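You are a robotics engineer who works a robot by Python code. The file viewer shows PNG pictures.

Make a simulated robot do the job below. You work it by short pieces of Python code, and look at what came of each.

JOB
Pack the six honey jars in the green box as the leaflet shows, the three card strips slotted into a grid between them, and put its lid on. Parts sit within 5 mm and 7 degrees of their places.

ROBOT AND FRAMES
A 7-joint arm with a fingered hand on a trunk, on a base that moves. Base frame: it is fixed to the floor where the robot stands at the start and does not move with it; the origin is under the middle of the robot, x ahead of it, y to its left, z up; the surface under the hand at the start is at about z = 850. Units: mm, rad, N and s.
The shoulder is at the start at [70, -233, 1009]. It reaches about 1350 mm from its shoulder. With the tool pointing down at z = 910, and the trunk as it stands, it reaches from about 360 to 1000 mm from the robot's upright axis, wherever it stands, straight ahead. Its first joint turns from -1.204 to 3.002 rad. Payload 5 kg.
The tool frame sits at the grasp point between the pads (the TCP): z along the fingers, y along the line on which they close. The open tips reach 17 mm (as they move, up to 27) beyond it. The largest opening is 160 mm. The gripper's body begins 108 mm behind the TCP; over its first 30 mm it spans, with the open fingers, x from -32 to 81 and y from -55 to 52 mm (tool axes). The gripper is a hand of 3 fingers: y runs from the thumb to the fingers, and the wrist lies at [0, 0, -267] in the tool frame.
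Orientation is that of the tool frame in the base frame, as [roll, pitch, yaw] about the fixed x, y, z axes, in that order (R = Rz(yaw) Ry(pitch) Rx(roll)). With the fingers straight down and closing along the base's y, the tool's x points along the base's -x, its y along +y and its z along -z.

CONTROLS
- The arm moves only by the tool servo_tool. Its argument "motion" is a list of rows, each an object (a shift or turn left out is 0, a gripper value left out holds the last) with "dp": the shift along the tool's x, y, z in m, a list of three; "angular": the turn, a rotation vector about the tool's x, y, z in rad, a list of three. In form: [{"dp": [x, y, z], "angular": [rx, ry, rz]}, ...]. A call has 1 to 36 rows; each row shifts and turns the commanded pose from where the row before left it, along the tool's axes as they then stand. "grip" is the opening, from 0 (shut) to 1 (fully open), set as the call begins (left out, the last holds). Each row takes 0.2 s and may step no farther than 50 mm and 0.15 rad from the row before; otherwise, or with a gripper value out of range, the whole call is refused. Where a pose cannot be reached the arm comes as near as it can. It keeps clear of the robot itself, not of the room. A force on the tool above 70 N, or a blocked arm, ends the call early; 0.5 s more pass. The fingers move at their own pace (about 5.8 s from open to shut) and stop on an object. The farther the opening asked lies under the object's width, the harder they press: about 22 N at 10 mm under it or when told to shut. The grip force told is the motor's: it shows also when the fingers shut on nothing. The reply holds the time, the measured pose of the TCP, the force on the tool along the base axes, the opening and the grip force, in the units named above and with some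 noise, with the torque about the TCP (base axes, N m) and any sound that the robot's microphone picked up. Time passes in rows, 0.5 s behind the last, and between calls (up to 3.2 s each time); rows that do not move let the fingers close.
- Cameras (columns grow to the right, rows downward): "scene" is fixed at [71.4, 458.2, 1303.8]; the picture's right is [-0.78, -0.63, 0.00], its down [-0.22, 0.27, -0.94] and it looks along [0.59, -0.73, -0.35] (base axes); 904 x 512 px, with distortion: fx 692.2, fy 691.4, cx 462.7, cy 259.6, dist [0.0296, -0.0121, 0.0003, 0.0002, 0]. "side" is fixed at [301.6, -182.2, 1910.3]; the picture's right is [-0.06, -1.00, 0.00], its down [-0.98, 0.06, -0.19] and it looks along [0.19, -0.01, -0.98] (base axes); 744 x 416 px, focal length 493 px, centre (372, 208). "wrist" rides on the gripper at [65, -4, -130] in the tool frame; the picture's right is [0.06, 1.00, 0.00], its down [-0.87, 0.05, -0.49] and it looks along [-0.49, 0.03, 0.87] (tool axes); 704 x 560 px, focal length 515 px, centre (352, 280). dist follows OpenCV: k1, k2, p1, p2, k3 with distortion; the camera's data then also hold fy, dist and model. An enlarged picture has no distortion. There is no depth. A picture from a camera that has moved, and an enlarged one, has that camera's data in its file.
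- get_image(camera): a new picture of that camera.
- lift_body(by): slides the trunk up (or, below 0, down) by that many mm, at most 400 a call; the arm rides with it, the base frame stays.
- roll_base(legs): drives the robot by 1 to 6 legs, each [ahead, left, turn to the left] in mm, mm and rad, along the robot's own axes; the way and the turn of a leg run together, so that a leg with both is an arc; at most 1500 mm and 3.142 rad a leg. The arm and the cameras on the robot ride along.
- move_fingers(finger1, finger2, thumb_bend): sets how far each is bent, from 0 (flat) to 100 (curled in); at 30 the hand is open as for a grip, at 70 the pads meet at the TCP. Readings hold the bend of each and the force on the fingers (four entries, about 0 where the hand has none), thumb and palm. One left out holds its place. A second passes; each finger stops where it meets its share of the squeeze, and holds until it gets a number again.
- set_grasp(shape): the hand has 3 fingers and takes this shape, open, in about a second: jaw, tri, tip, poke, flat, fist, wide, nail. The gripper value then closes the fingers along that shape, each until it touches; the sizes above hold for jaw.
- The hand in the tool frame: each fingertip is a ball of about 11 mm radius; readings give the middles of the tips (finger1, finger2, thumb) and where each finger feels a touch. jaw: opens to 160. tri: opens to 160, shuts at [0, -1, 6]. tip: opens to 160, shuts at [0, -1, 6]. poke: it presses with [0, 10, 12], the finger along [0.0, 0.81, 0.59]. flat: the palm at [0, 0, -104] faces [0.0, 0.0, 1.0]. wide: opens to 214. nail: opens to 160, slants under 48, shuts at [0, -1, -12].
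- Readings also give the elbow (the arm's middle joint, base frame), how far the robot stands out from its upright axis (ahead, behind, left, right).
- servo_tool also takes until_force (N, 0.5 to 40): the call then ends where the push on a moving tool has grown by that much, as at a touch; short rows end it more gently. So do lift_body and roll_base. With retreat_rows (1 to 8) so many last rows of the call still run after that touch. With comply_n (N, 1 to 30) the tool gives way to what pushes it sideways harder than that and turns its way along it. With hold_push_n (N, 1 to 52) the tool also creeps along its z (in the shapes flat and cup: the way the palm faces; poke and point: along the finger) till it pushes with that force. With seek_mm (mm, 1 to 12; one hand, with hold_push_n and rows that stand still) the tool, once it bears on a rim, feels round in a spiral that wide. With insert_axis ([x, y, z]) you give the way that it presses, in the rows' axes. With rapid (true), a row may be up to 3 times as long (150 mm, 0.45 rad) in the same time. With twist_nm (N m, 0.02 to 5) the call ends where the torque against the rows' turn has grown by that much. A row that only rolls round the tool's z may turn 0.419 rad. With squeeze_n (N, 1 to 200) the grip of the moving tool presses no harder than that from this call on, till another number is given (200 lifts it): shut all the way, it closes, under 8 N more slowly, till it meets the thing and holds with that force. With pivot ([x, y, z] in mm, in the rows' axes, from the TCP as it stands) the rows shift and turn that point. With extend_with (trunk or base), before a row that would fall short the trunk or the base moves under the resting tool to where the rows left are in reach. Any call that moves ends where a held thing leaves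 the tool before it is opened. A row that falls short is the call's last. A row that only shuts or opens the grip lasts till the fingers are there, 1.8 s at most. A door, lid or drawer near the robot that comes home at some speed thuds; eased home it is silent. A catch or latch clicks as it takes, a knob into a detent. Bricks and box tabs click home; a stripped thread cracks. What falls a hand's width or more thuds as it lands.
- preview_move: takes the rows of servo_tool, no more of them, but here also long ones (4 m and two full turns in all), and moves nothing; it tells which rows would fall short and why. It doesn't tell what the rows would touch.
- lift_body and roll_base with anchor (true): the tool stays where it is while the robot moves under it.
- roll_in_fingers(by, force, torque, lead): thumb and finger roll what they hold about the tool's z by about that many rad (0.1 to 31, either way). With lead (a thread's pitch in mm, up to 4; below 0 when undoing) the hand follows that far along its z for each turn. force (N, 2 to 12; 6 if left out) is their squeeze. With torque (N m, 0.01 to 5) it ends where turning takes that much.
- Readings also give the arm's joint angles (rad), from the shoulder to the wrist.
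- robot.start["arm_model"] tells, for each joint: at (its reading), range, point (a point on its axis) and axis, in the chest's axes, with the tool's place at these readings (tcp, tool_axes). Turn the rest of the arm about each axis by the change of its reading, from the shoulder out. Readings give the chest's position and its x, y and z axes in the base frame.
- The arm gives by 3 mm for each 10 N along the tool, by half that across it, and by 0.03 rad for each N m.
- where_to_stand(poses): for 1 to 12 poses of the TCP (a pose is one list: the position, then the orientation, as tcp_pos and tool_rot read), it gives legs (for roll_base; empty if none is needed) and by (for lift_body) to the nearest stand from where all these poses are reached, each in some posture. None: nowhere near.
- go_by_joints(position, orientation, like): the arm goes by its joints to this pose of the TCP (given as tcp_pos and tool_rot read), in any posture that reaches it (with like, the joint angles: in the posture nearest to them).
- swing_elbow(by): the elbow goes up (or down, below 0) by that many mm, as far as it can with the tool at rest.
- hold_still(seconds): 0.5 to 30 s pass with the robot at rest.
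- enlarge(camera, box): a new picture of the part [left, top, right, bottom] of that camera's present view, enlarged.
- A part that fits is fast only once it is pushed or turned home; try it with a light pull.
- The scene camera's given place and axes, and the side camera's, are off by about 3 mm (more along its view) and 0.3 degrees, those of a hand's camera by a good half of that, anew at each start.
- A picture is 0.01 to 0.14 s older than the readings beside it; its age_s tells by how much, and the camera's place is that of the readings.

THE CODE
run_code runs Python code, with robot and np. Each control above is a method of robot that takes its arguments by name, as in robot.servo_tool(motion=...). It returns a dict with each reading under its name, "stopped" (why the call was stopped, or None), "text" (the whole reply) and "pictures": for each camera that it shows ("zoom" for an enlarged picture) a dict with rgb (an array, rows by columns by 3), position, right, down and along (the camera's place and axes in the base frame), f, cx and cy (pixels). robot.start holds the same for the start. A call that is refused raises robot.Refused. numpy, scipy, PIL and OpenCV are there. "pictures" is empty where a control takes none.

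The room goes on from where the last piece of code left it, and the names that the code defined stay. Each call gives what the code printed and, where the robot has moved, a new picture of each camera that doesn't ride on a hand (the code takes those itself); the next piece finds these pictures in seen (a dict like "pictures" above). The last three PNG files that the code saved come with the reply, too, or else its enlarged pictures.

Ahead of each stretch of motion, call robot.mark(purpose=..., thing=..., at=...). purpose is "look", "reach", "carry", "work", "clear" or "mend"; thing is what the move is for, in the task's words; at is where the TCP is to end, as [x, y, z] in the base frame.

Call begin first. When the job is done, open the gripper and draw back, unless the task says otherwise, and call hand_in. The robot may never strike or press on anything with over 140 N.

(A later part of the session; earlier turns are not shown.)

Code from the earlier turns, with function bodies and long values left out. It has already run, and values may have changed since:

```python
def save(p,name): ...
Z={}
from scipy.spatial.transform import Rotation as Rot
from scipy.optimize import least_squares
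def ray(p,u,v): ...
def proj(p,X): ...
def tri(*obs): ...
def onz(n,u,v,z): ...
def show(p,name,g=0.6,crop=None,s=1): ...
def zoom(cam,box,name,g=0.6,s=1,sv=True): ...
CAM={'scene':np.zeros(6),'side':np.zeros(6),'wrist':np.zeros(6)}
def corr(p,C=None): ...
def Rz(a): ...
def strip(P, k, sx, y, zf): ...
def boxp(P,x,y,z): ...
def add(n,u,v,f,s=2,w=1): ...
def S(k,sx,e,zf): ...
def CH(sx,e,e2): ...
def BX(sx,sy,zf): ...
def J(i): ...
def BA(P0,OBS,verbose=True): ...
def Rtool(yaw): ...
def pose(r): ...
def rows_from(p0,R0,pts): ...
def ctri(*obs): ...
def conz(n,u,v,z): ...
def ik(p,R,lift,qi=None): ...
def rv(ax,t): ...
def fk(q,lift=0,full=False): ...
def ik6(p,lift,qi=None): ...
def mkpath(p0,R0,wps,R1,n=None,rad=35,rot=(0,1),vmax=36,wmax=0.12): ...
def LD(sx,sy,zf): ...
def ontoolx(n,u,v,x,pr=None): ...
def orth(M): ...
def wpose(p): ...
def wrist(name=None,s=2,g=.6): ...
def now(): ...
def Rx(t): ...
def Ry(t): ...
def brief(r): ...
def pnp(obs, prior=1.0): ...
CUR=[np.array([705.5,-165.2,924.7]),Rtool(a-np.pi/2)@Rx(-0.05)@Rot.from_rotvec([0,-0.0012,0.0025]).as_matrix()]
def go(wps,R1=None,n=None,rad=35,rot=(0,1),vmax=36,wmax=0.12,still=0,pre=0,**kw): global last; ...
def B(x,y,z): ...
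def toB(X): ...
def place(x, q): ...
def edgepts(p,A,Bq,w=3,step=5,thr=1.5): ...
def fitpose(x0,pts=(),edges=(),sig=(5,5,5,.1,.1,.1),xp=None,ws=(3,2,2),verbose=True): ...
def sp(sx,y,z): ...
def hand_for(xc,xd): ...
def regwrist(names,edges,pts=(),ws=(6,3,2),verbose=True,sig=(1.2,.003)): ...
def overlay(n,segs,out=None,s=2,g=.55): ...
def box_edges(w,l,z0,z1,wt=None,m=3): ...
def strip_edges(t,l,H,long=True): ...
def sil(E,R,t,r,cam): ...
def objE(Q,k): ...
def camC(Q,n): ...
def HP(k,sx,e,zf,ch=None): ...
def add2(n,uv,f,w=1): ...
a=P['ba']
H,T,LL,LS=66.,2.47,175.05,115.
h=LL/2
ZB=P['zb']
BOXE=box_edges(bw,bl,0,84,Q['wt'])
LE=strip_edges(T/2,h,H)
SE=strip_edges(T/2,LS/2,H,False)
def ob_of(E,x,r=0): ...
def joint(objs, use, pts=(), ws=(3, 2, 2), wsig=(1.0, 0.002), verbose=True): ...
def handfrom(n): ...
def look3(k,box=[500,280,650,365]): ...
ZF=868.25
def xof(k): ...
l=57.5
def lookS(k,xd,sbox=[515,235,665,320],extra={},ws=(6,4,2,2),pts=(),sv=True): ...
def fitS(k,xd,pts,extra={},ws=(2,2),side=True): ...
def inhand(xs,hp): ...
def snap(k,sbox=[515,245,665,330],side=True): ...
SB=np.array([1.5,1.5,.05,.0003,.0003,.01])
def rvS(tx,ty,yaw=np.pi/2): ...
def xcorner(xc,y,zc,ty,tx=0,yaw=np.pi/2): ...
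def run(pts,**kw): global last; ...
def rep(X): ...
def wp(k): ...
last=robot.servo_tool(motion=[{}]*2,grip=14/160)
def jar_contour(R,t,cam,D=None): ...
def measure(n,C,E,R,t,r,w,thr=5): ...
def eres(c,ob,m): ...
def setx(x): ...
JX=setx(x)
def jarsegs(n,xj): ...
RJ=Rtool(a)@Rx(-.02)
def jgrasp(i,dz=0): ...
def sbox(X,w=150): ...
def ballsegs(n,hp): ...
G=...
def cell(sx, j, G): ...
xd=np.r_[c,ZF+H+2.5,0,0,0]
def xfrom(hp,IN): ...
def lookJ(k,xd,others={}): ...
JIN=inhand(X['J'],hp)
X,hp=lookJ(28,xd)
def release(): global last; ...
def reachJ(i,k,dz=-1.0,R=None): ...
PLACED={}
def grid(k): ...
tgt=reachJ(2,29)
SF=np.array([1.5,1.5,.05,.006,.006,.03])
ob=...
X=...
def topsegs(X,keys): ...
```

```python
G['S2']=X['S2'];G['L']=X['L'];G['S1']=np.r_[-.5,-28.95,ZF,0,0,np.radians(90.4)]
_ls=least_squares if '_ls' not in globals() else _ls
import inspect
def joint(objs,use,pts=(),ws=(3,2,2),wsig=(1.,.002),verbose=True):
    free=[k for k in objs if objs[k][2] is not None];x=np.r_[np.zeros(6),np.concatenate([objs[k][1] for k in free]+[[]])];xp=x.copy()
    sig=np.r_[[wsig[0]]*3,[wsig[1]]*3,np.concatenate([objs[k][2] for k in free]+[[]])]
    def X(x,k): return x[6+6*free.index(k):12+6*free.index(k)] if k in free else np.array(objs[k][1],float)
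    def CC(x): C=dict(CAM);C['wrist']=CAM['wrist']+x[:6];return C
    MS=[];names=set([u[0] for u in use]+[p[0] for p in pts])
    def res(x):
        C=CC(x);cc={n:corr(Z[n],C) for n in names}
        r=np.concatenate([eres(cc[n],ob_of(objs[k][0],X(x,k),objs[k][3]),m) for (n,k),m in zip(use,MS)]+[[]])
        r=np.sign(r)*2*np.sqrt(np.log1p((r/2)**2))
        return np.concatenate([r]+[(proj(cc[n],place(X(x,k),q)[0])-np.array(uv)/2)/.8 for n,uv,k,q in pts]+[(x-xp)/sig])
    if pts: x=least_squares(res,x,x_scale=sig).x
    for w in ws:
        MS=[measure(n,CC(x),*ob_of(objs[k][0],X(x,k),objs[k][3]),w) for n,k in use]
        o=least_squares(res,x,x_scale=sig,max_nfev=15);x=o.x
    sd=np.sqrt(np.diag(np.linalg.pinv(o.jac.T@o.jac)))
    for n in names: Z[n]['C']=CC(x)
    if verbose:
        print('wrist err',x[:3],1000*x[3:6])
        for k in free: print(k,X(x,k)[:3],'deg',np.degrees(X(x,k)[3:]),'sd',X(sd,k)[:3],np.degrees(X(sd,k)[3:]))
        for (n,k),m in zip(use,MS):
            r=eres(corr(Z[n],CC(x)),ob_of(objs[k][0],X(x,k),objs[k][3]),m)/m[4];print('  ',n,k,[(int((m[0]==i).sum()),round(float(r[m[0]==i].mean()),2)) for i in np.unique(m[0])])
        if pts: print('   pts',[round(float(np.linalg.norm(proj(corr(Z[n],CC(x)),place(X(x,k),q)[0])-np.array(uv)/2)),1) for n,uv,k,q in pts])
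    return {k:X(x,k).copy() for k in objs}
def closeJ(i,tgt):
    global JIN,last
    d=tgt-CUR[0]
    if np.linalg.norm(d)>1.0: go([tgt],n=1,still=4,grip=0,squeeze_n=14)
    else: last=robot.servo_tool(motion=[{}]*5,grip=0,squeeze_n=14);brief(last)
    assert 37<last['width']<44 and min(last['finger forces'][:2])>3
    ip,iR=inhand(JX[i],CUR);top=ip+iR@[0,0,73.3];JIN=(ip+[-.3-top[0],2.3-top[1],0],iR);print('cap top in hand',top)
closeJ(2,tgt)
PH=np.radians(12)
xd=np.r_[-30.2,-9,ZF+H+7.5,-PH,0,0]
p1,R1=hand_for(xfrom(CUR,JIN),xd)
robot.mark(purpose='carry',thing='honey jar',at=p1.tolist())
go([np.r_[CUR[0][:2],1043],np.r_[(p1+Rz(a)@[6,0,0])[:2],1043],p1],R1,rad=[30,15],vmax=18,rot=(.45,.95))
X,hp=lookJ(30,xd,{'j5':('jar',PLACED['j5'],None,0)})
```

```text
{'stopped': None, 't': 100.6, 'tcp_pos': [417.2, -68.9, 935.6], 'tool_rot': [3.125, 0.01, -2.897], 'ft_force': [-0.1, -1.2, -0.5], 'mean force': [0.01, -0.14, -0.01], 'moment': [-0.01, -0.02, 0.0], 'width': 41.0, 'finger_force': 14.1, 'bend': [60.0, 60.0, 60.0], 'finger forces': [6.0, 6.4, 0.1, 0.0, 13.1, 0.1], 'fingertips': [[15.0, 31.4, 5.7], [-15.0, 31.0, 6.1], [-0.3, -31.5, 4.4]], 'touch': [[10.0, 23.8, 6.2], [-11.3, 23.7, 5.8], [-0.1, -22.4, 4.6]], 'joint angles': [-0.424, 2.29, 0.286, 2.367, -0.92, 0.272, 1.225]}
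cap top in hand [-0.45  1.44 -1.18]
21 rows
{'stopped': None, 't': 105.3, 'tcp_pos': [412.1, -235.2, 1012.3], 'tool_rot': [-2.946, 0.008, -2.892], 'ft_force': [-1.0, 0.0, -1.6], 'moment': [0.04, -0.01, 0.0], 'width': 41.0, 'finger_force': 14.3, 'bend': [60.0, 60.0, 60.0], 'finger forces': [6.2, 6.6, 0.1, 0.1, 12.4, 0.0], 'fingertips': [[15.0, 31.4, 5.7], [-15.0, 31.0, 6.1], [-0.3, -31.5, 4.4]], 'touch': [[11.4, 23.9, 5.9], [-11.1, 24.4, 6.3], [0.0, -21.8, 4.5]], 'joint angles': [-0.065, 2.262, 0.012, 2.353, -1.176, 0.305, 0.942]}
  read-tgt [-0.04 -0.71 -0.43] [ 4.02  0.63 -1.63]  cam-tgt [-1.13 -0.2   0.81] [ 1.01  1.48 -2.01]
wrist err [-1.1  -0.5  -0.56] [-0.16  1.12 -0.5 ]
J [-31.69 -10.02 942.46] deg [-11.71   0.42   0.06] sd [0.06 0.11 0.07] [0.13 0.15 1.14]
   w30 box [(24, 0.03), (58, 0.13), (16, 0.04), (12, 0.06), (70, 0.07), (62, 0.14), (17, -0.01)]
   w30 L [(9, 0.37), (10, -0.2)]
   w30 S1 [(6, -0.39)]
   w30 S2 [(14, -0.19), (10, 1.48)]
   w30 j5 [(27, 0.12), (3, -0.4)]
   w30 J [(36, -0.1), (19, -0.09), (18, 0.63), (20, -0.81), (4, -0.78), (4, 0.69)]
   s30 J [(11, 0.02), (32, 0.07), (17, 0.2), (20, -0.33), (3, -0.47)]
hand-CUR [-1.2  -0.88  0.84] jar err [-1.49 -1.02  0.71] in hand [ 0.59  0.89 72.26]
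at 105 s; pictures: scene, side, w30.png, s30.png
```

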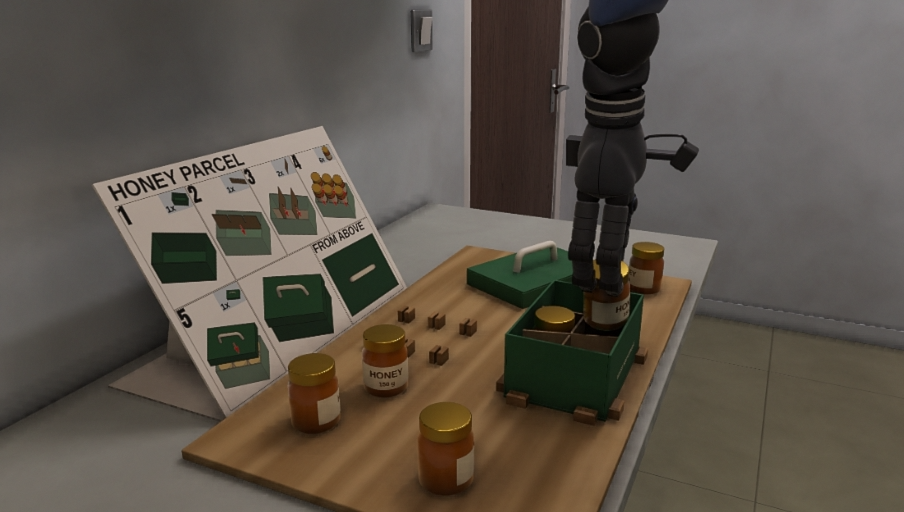

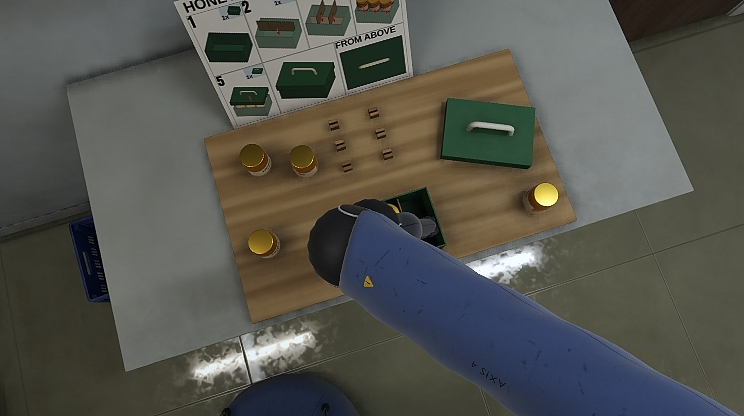

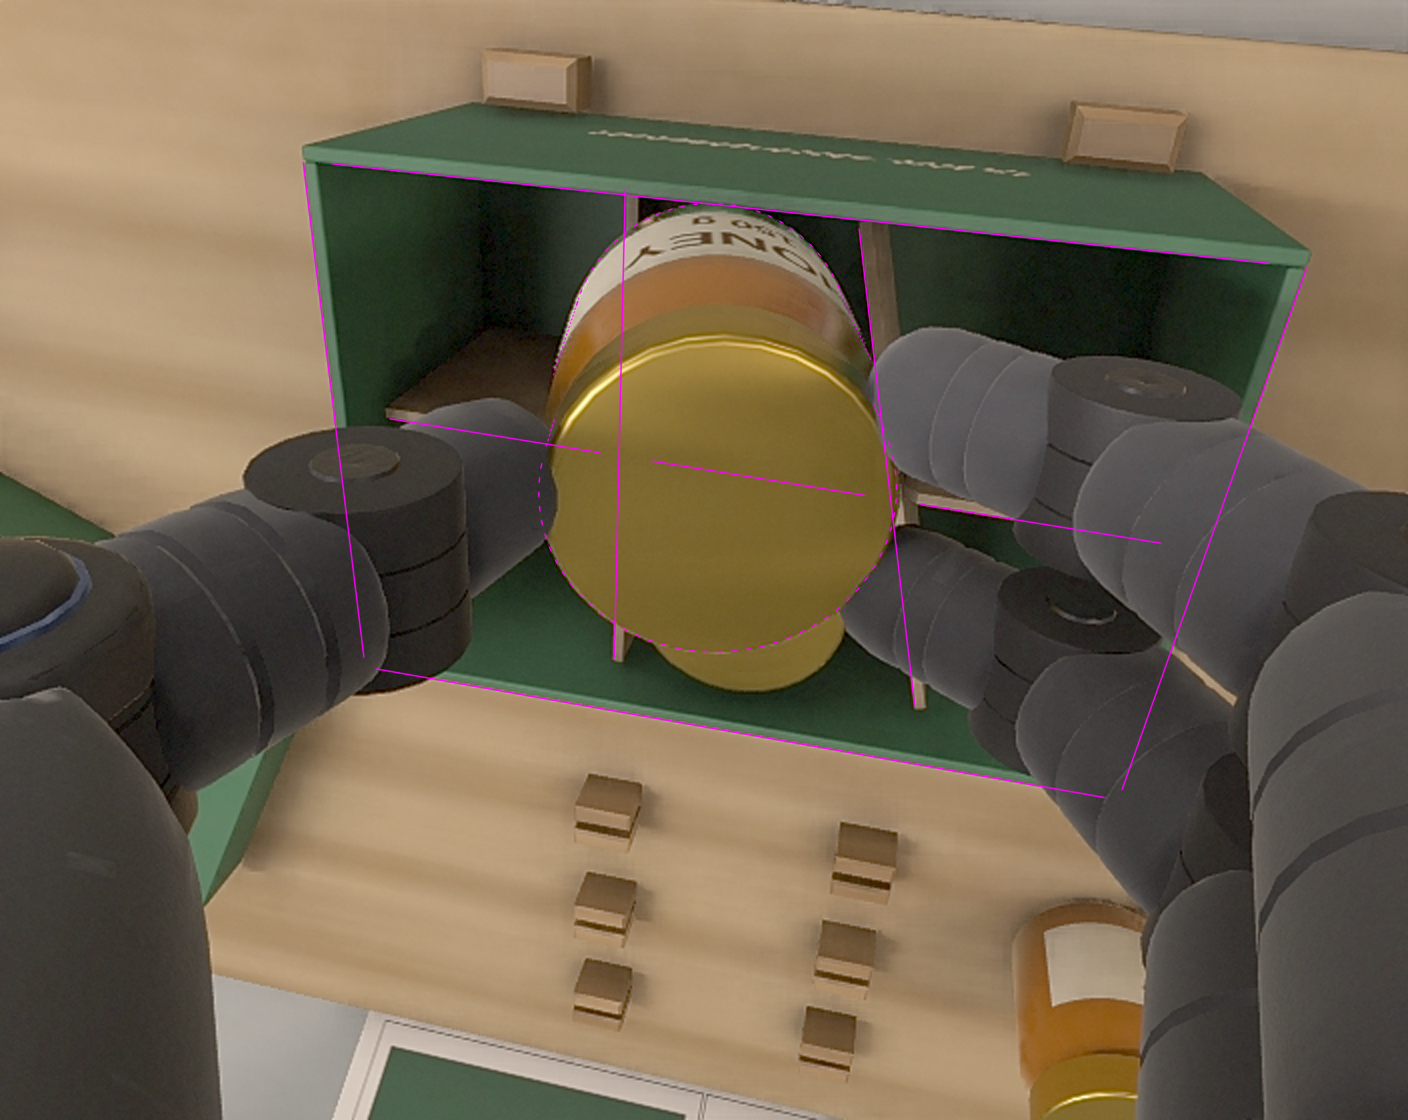

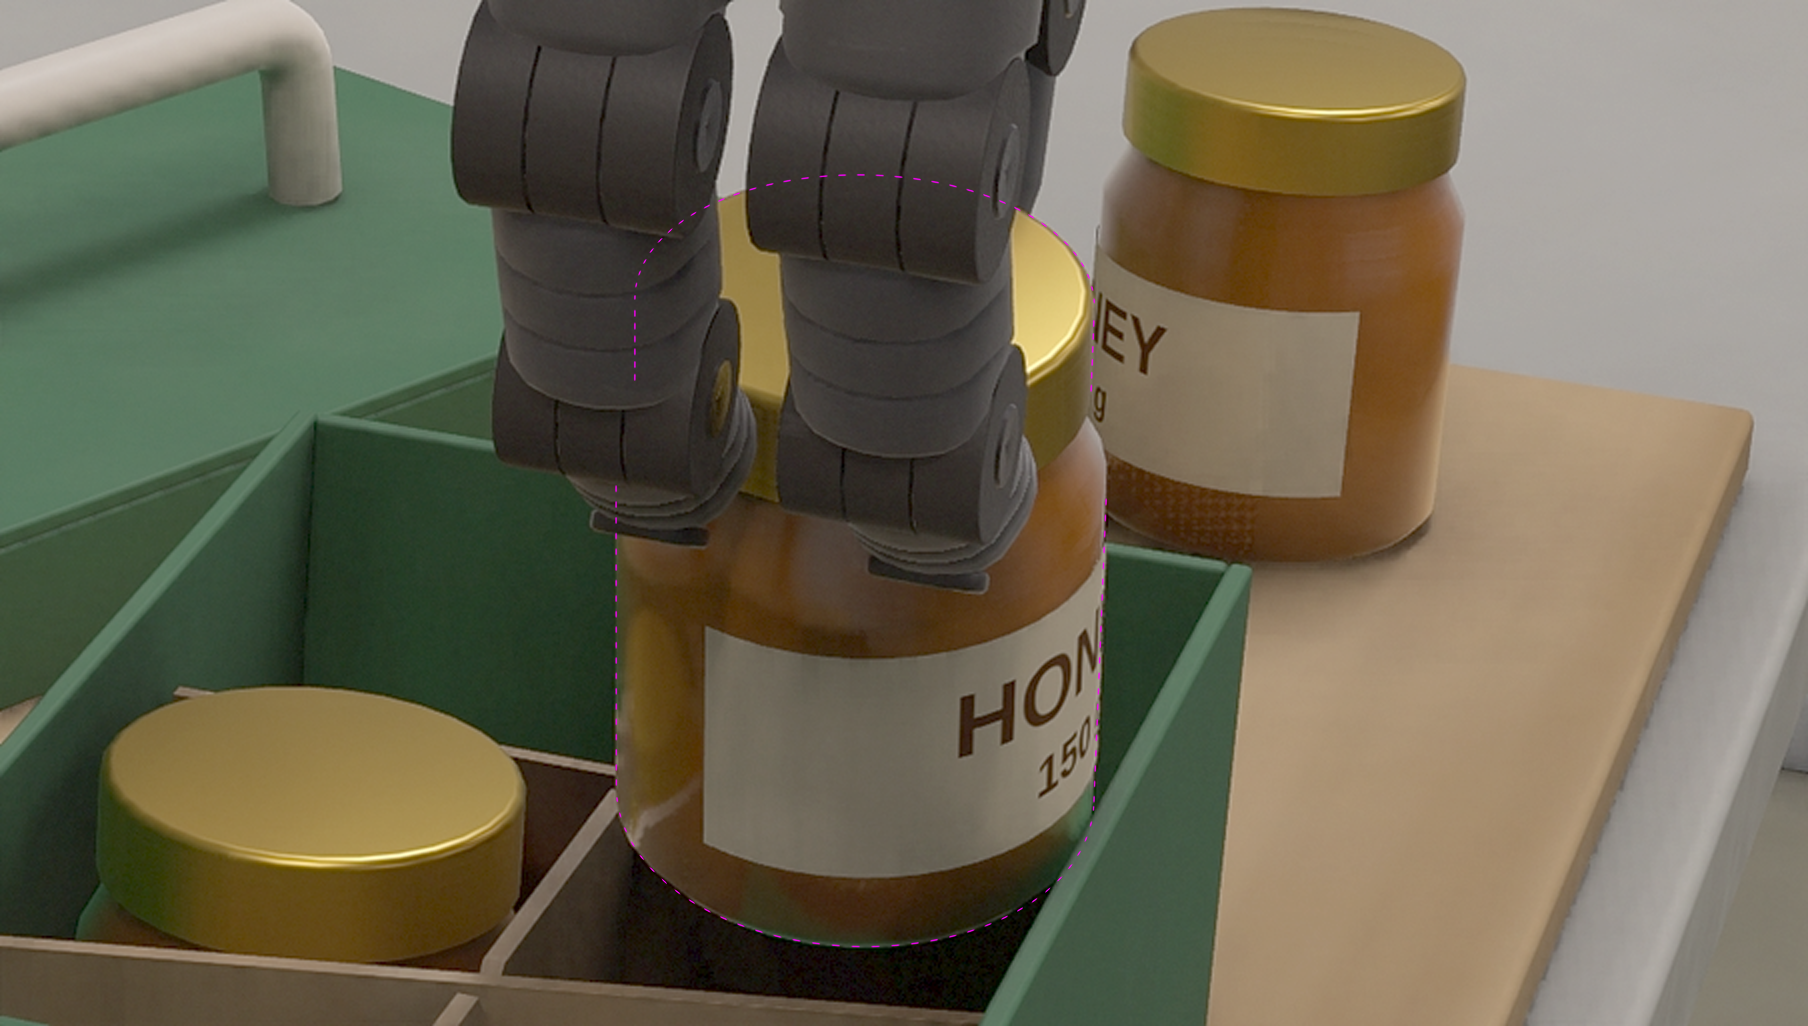

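```python
CUR[:]=hp; JIN=inhand(X['J'],hp)
import inspect
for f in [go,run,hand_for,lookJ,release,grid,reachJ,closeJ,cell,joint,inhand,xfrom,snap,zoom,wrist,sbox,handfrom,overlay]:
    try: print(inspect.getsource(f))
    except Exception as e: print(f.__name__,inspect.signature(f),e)
print(X,toB(CUR[0]),G,PLACED)
```

```text
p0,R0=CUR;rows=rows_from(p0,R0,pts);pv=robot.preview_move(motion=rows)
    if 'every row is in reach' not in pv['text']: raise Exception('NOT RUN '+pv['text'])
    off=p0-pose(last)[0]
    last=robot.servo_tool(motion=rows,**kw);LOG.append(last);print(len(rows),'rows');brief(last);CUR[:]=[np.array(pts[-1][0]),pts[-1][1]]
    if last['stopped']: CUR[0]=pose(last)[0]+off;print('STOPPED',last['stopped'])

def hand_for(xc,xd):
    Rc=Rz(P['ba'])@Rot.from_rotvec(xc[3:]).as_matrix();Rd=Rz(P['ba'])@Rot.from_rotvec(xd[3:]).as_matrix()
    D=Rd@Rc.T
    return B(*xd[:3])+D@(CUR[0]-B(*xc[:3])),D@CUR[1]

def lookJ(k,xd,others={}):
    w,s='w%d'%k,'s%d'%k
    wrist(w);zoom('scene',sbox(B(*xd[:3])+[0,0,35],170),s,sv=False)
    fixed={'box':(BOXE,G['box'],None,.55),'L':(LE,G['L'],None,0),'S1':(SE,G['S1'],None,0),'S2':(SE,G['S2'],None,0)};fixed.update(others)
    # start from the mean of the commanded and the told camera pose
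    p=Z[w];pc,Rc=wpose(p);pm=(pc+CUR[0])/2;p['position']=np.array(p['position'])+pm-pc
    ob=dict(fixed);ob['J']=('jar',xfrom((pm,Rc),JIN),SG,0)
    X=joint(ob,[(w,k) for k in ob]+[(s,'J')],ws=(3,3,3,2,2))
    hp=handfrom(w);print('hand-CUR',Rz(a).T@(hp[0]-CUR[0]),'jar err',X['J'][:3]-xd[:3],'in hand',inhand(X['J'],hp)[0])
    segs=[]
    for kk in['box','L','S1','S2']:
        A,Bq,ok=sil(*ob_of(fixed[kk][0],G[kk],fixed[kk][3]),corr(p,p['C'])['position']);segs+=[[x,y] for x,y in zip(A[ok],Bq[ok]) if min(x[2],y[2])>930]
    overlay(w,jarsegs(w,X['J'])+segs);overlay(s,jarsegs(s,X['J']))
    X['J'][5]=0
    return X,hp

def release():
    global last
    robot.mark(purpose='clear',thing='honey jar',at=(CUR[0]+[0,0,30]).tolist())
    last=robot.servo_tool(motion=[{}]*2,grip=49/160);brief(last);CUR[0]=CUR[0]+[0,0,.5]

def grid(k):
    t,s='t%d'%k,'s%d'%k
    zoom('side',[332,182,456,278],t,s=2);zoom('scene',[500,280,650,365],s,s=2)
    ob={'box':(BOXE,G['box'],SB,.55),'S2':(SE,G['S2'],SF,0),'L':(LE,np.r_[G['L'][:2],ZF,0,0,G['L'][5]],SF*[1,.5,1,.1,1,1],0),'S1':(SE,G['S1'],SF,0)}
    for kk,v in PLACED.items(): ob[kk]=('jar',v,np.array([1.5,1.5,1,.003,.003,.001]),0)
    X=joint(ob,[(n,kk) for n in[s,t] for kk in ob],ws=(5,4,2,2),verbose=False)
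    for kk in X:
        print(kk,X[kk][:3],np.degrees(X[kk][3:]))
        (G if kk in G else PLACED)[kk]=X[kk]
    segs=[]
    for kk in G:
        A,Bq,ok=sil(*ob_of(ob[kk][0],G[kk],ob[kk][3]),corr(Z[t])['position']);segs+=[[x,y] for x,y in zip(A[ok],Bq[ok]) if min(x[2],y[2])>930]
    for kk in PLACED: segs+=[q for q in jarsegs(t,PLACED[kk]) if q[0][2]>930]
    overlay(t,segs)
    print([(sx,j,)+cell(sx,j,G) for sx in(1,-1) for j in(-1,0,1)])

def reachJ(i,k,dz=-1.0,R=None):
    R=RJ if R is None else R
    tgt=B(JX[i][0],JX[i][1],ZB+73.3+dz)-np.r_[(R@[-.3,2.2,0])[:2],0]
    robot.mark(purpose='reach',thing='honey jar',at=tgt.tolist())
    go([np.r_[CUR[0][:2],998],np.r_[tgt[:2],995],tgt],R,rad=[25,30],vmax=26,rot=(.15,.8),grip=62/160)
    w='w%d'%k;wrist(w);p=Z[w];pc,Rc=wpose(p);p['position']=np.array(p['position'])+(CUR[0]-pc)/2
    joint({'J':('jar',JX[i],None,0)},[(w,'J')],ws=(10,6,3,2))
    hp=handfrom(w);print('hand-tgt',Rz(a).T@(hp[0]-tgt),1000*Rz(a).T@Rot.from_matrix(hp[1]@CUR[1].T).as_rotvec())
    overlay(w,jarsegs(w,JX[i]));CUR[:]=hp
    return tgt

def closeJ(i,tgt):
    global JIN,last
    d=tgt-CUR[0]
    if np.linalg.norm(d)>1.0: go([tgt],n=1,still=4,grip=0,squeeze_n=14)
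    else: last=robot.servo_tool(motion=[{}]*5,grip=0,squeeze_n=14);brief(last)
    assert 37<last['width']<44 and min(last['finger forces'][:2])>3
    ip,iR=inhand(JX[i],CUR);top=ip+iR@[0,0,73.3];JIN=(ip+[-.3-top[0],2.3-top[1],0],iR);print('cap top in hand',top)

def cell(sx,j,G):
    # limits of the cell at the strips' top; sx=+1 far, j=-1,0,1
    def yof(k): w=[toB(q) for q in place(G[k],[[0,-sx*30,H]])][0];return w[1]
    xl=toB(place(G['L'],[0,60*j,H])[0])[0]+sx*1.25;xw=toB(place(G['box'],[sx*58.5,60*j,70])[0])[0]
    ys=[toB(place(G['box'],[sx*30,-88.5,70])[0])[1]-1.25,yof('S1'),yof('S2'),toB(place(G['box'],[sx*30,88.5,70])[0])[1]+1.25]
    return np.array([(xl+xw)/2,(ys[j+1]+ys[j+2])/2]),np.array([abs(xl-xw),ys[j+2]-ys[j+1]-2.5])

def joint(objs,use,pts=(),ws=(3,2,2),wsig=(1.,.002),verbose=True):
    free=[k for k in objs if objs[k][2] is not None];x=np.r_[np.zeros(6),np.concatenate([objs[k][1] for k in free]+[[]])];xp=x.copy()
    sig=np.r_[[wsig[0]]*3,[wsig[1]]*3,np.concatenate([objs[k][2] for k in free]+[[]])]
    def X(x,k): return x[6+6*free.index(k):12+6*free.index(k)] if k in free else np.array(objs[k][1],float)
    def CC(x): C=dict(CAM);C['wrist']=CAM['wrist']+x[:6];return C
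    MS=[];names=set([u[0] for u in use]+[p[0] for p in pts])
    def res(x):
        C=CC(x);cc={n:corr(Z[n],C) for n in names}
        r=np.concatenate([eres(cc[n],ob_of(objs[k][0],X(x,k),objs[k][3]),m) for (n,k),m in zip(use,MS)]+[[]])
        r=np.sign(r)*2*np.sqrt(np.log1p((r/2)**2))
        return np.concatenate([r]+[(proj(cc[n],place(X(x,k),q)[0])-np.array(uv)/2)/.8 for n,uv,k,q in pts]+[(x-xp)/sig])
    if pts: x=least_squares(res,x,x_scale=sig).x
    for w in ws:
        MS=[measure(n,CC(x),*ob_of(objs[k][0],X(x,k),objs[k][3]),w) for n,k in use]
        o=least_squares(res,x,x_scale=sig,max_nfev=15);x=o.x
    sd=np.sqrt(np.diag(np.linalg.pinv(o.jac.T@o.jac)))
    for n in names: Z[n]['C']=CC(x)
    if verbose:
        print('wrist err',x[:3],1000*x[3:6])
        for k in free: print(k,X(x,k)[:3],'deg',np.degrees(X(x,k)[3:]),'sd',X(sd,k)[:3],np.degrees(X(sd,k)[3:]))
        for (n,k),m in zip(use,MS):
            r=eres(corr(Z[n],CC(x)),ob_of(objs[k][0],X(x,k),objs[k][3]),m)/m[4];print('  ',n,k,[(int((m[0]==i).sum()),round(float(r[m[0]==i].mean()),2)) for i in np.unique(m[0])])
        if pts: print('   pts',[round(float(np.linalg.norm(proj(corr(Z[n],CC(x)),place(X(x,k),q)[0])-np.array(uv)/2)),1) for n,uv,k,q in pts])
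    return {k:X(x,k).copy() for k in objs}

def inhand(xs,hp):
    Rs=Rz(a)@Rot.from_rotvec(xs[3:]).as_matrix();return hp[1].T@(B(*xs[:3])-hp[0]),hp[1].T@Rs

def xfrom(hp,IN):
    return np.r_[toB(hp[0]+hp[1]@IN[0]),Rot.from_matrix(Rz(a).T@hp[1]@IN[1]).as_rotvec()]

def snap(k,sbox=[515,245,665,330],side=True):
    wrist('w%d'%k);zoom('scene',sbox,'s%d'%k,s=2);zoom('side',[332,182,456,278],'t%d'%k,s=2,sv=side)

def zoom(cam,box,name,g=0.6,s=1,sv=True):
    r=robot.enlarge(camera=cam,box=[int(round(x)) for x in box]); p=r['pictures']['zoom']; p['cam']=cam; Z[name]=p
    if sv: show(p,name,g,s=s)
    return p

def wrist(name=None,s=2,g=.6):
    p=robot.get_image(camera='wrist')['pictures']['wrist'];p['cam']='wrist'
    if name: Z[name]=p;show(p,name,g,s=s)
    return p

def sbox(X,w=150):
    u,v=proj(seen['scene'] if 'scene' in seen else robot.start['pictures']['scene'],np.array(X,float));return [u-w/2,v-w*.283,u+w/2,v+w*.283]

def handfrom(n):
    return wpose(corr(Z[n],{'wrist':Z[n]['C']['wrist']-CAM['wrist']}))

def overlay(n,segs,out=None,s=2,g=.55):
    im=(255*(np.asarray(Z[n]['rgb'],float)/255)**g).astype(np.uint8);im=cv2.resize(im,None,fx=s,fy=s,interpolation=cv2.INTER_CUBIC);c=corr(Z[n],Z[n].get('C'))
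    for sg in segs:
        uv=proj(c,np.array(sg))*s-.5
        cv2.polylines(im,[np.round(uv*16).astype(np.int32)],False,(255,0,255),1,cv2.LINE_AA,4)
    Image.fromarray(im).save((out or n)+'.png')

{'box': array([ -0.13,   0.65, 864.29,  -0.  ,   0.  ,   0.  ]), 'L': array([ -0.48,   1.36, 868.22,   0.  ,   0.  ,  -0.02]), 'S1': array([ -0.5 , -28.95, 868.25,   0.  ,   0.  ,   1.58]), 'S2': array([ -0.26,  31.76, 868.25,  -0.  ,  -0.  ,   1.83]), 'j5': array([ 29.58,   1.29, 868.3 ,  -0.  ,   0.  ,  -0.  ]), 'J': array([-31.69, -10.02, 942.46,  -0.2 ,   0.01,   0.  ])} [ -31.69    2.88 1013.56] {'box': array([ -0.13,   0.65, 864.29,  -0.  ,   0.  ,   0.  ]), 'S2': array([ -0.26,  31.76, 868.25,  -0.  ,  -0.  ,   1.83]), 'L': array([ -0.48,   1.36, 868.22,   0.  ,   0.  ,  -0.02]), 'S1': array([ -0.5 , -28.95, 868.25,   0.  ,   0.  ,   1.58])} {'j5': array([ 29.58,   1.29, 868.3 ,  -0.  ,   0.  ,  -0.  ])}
at 105 s; pictures: none, as the robot has not moved
```

```python
snap(31,sbox(B(0,0,960),190))
```

```text
at 105 s; pictures: w31.png, s31.png, t31.png
```

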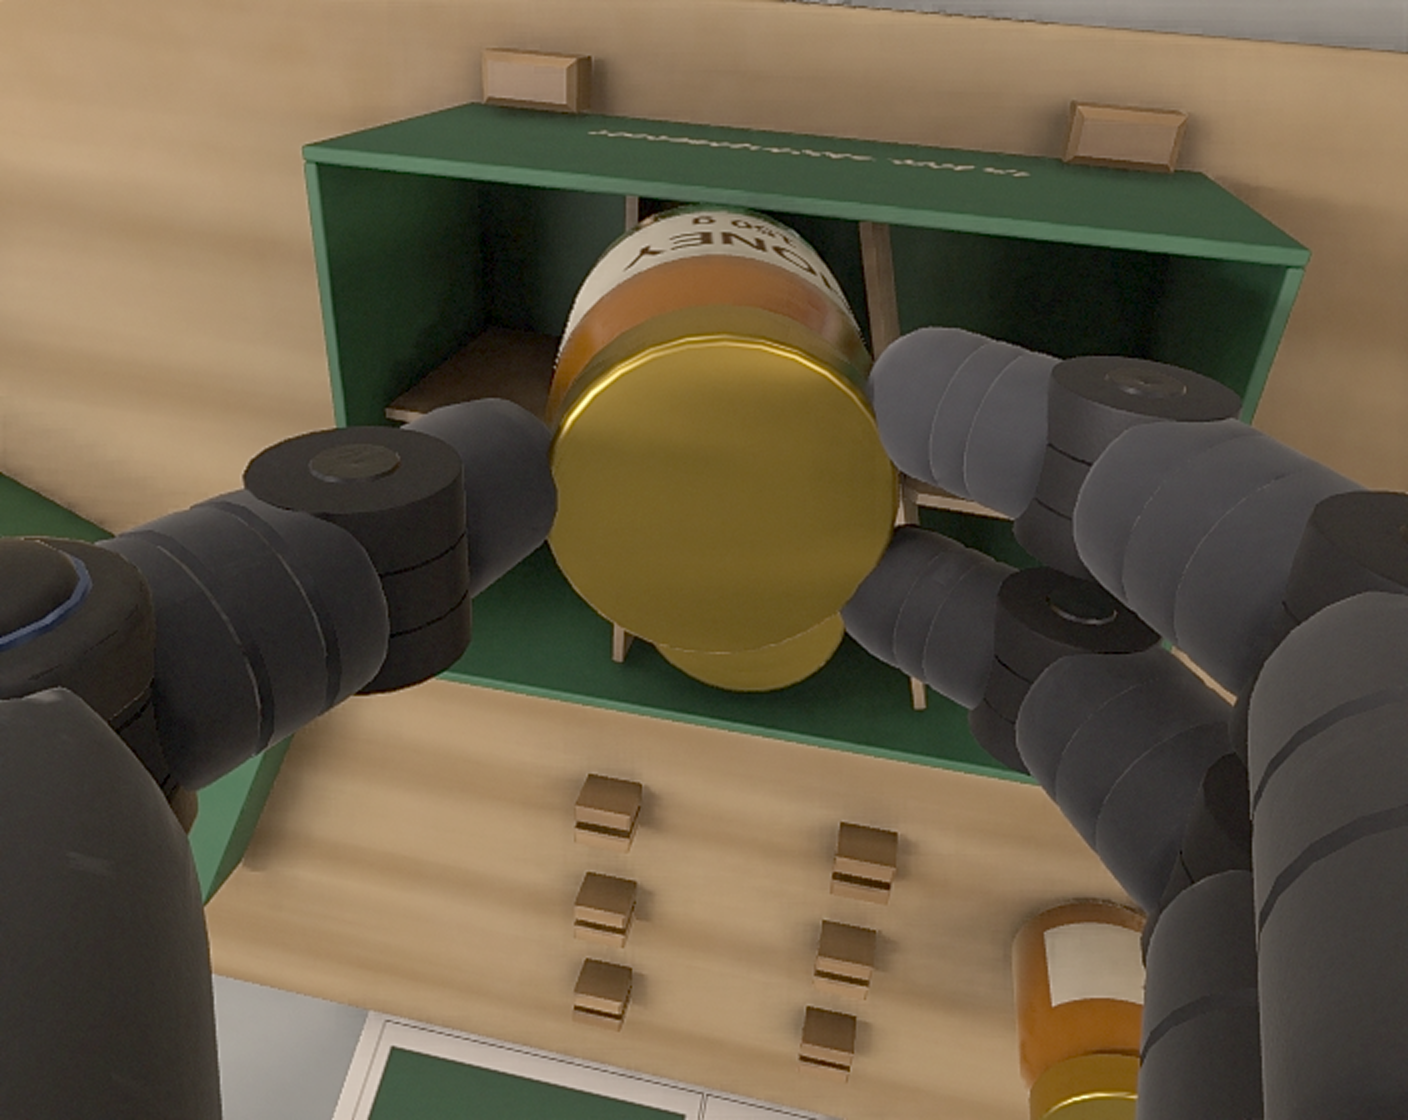

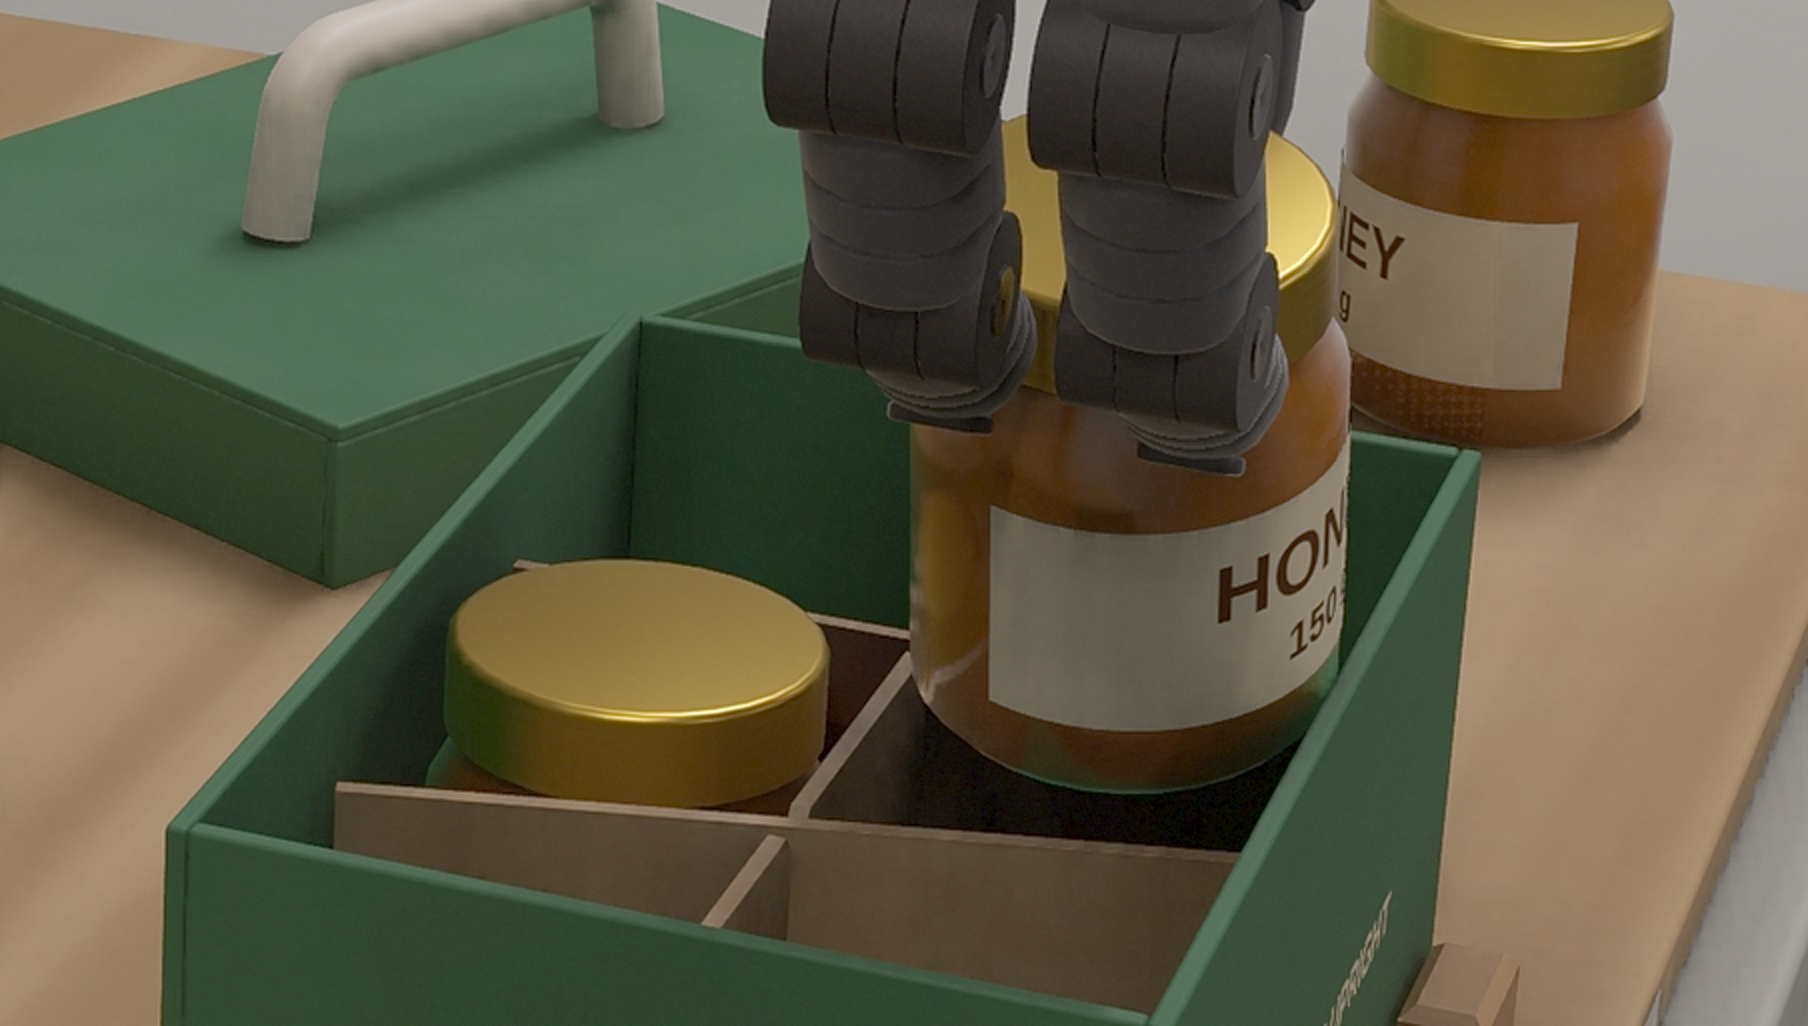

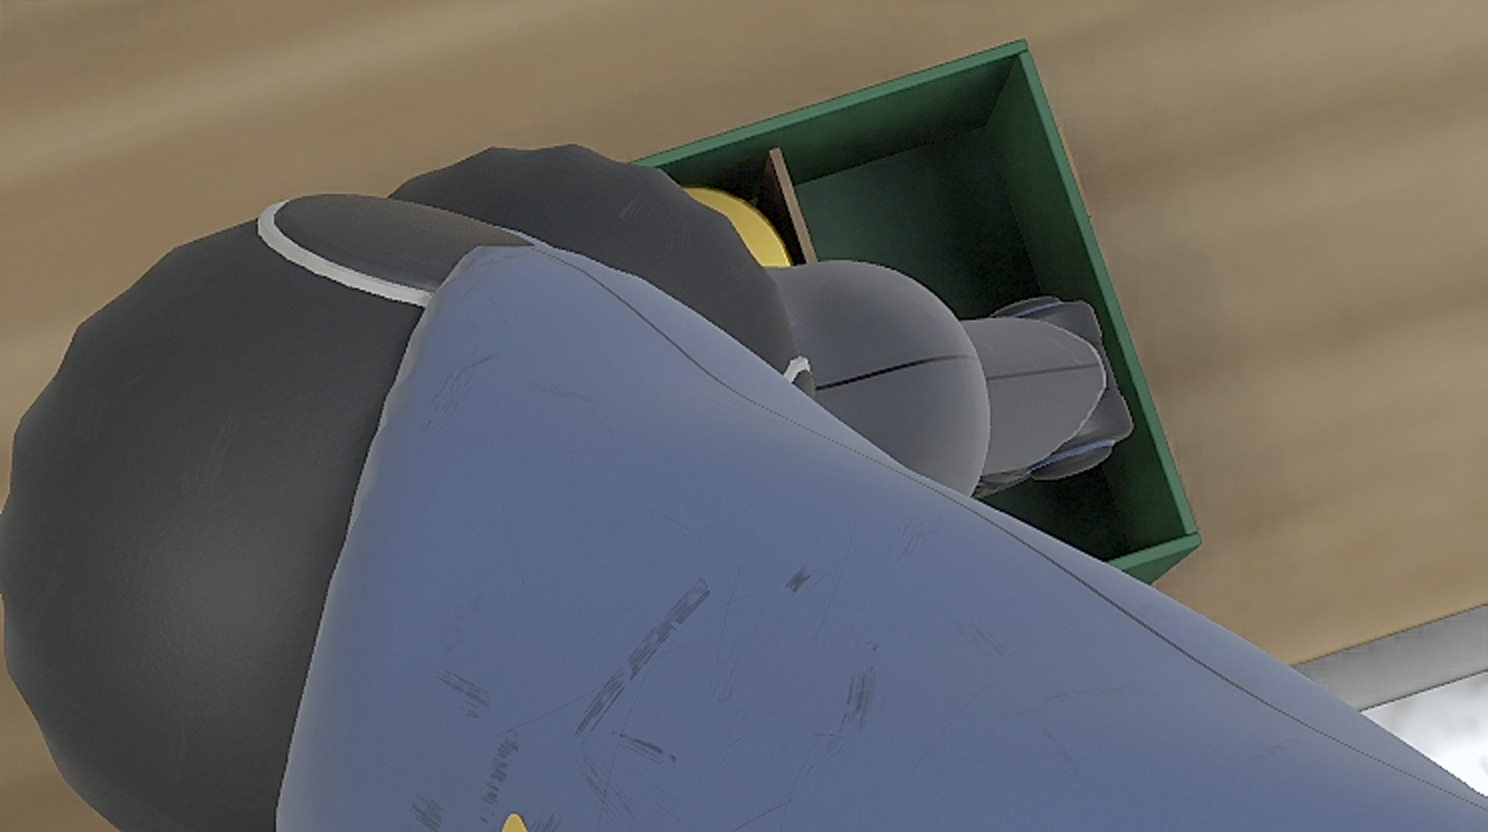

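```python
xc=X['J'].copy()
xd0=np.r_[-30.2,-9.2,940,-0.204,0,0];xd1=np.r_[-30.2,-8.8,932.5,-0.204,0,0]
p0,R1=hand_for(xc,xd0);p1,R1=hand_for(xc,xd1)
xd2=np.r_[-30.2,2.3,932.0,-0.204,0,0];p2,_=hand_for(xc,xd2)
robot.mark(purpose='mend',thing='short card strip',at=p2.tolist())
go([p0,p1],R1,rad=2,vmax=3,until_force=2.5)
X,hp=lookJ(32,xd1,{'j5':('jar',PLACED['j5'],None,0)})
```

```text
5 rows
{'stopped': None, 't': 106.8, 'tcp_pos': [413.8, -231.9, 1002.2], 'tool_rot': [-2.952, 0.014, -2.895], 'ft_force': [0.0, 0.8, -2.8], 'moment': [0.03, -0.03, 0.0], 'width': 41.0, 'finger_force': 14.0, 'bend': [60.0, 60.0, 60.0], 'finger forces': [6.1, 6.7, 0.0, 0.1, 12.4, 0.1], 'fingertips': [[15.0, 31.4, 5.7], [-15.0, 31.0, 6.1], [-0.3, -31.5, 4.4]], 'touch': [[10.7, 24.6, 6.1], [-11.0, 23.5, 6.1], [0.7, -22.2, 5.5]], 'joint angles': [-0.079, 2.25, 0.01, 2.356, -1.166, 0.283, 0.951]}
  read-tgt [ 1.97  2.35 -1.41] [-1.83  1.18  4.8 ]  cam-tgt [-0.02  0.66 -0.33] [-5.19  1.62  0.61]
wrist err [-0.36  0.5   0.81] [-0.06  0.47 -0.32]
J [-29.73  -8.48 932.01] deg [-11.55   0.33  -0.06] sd [0.06 0.1  0.08] [0.12 0.15 1.14]
   w32 box [(26, 0.14), (61, 0.16), (17, 0.16), (13, 0.29), (76, 0.08), (67, 0.15), (16, 0.11)]
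   w32 L [(6, 0.09), (9, 0.5), (11, -0.1)]
   w32 S1 [(7, 0.66), (7, -0.55)]
   w32 S2 [(7, 0.15), (10, -0.25), (11, 1.47)]
   w32 j5 [(34, 0.01), (5, -0.9)]
   w32 J [(36, -0.02), (25, 0.33), (19, 0.59), (20, -0.63), (4, -0.99), (4, 1.05)]
   s32 J [(11, 0.15), (16, -0.19), (16, 0.32), (19, -0.38), (5, -0.19)]
hand-CUR [ 0.93  0.01 -0.56] jar err [ 0.47  0.32 -0.49] in hand [ 0.93  0.8  72.13]
at 107 s; pictures: scene, side, w32.png, s32.png
```

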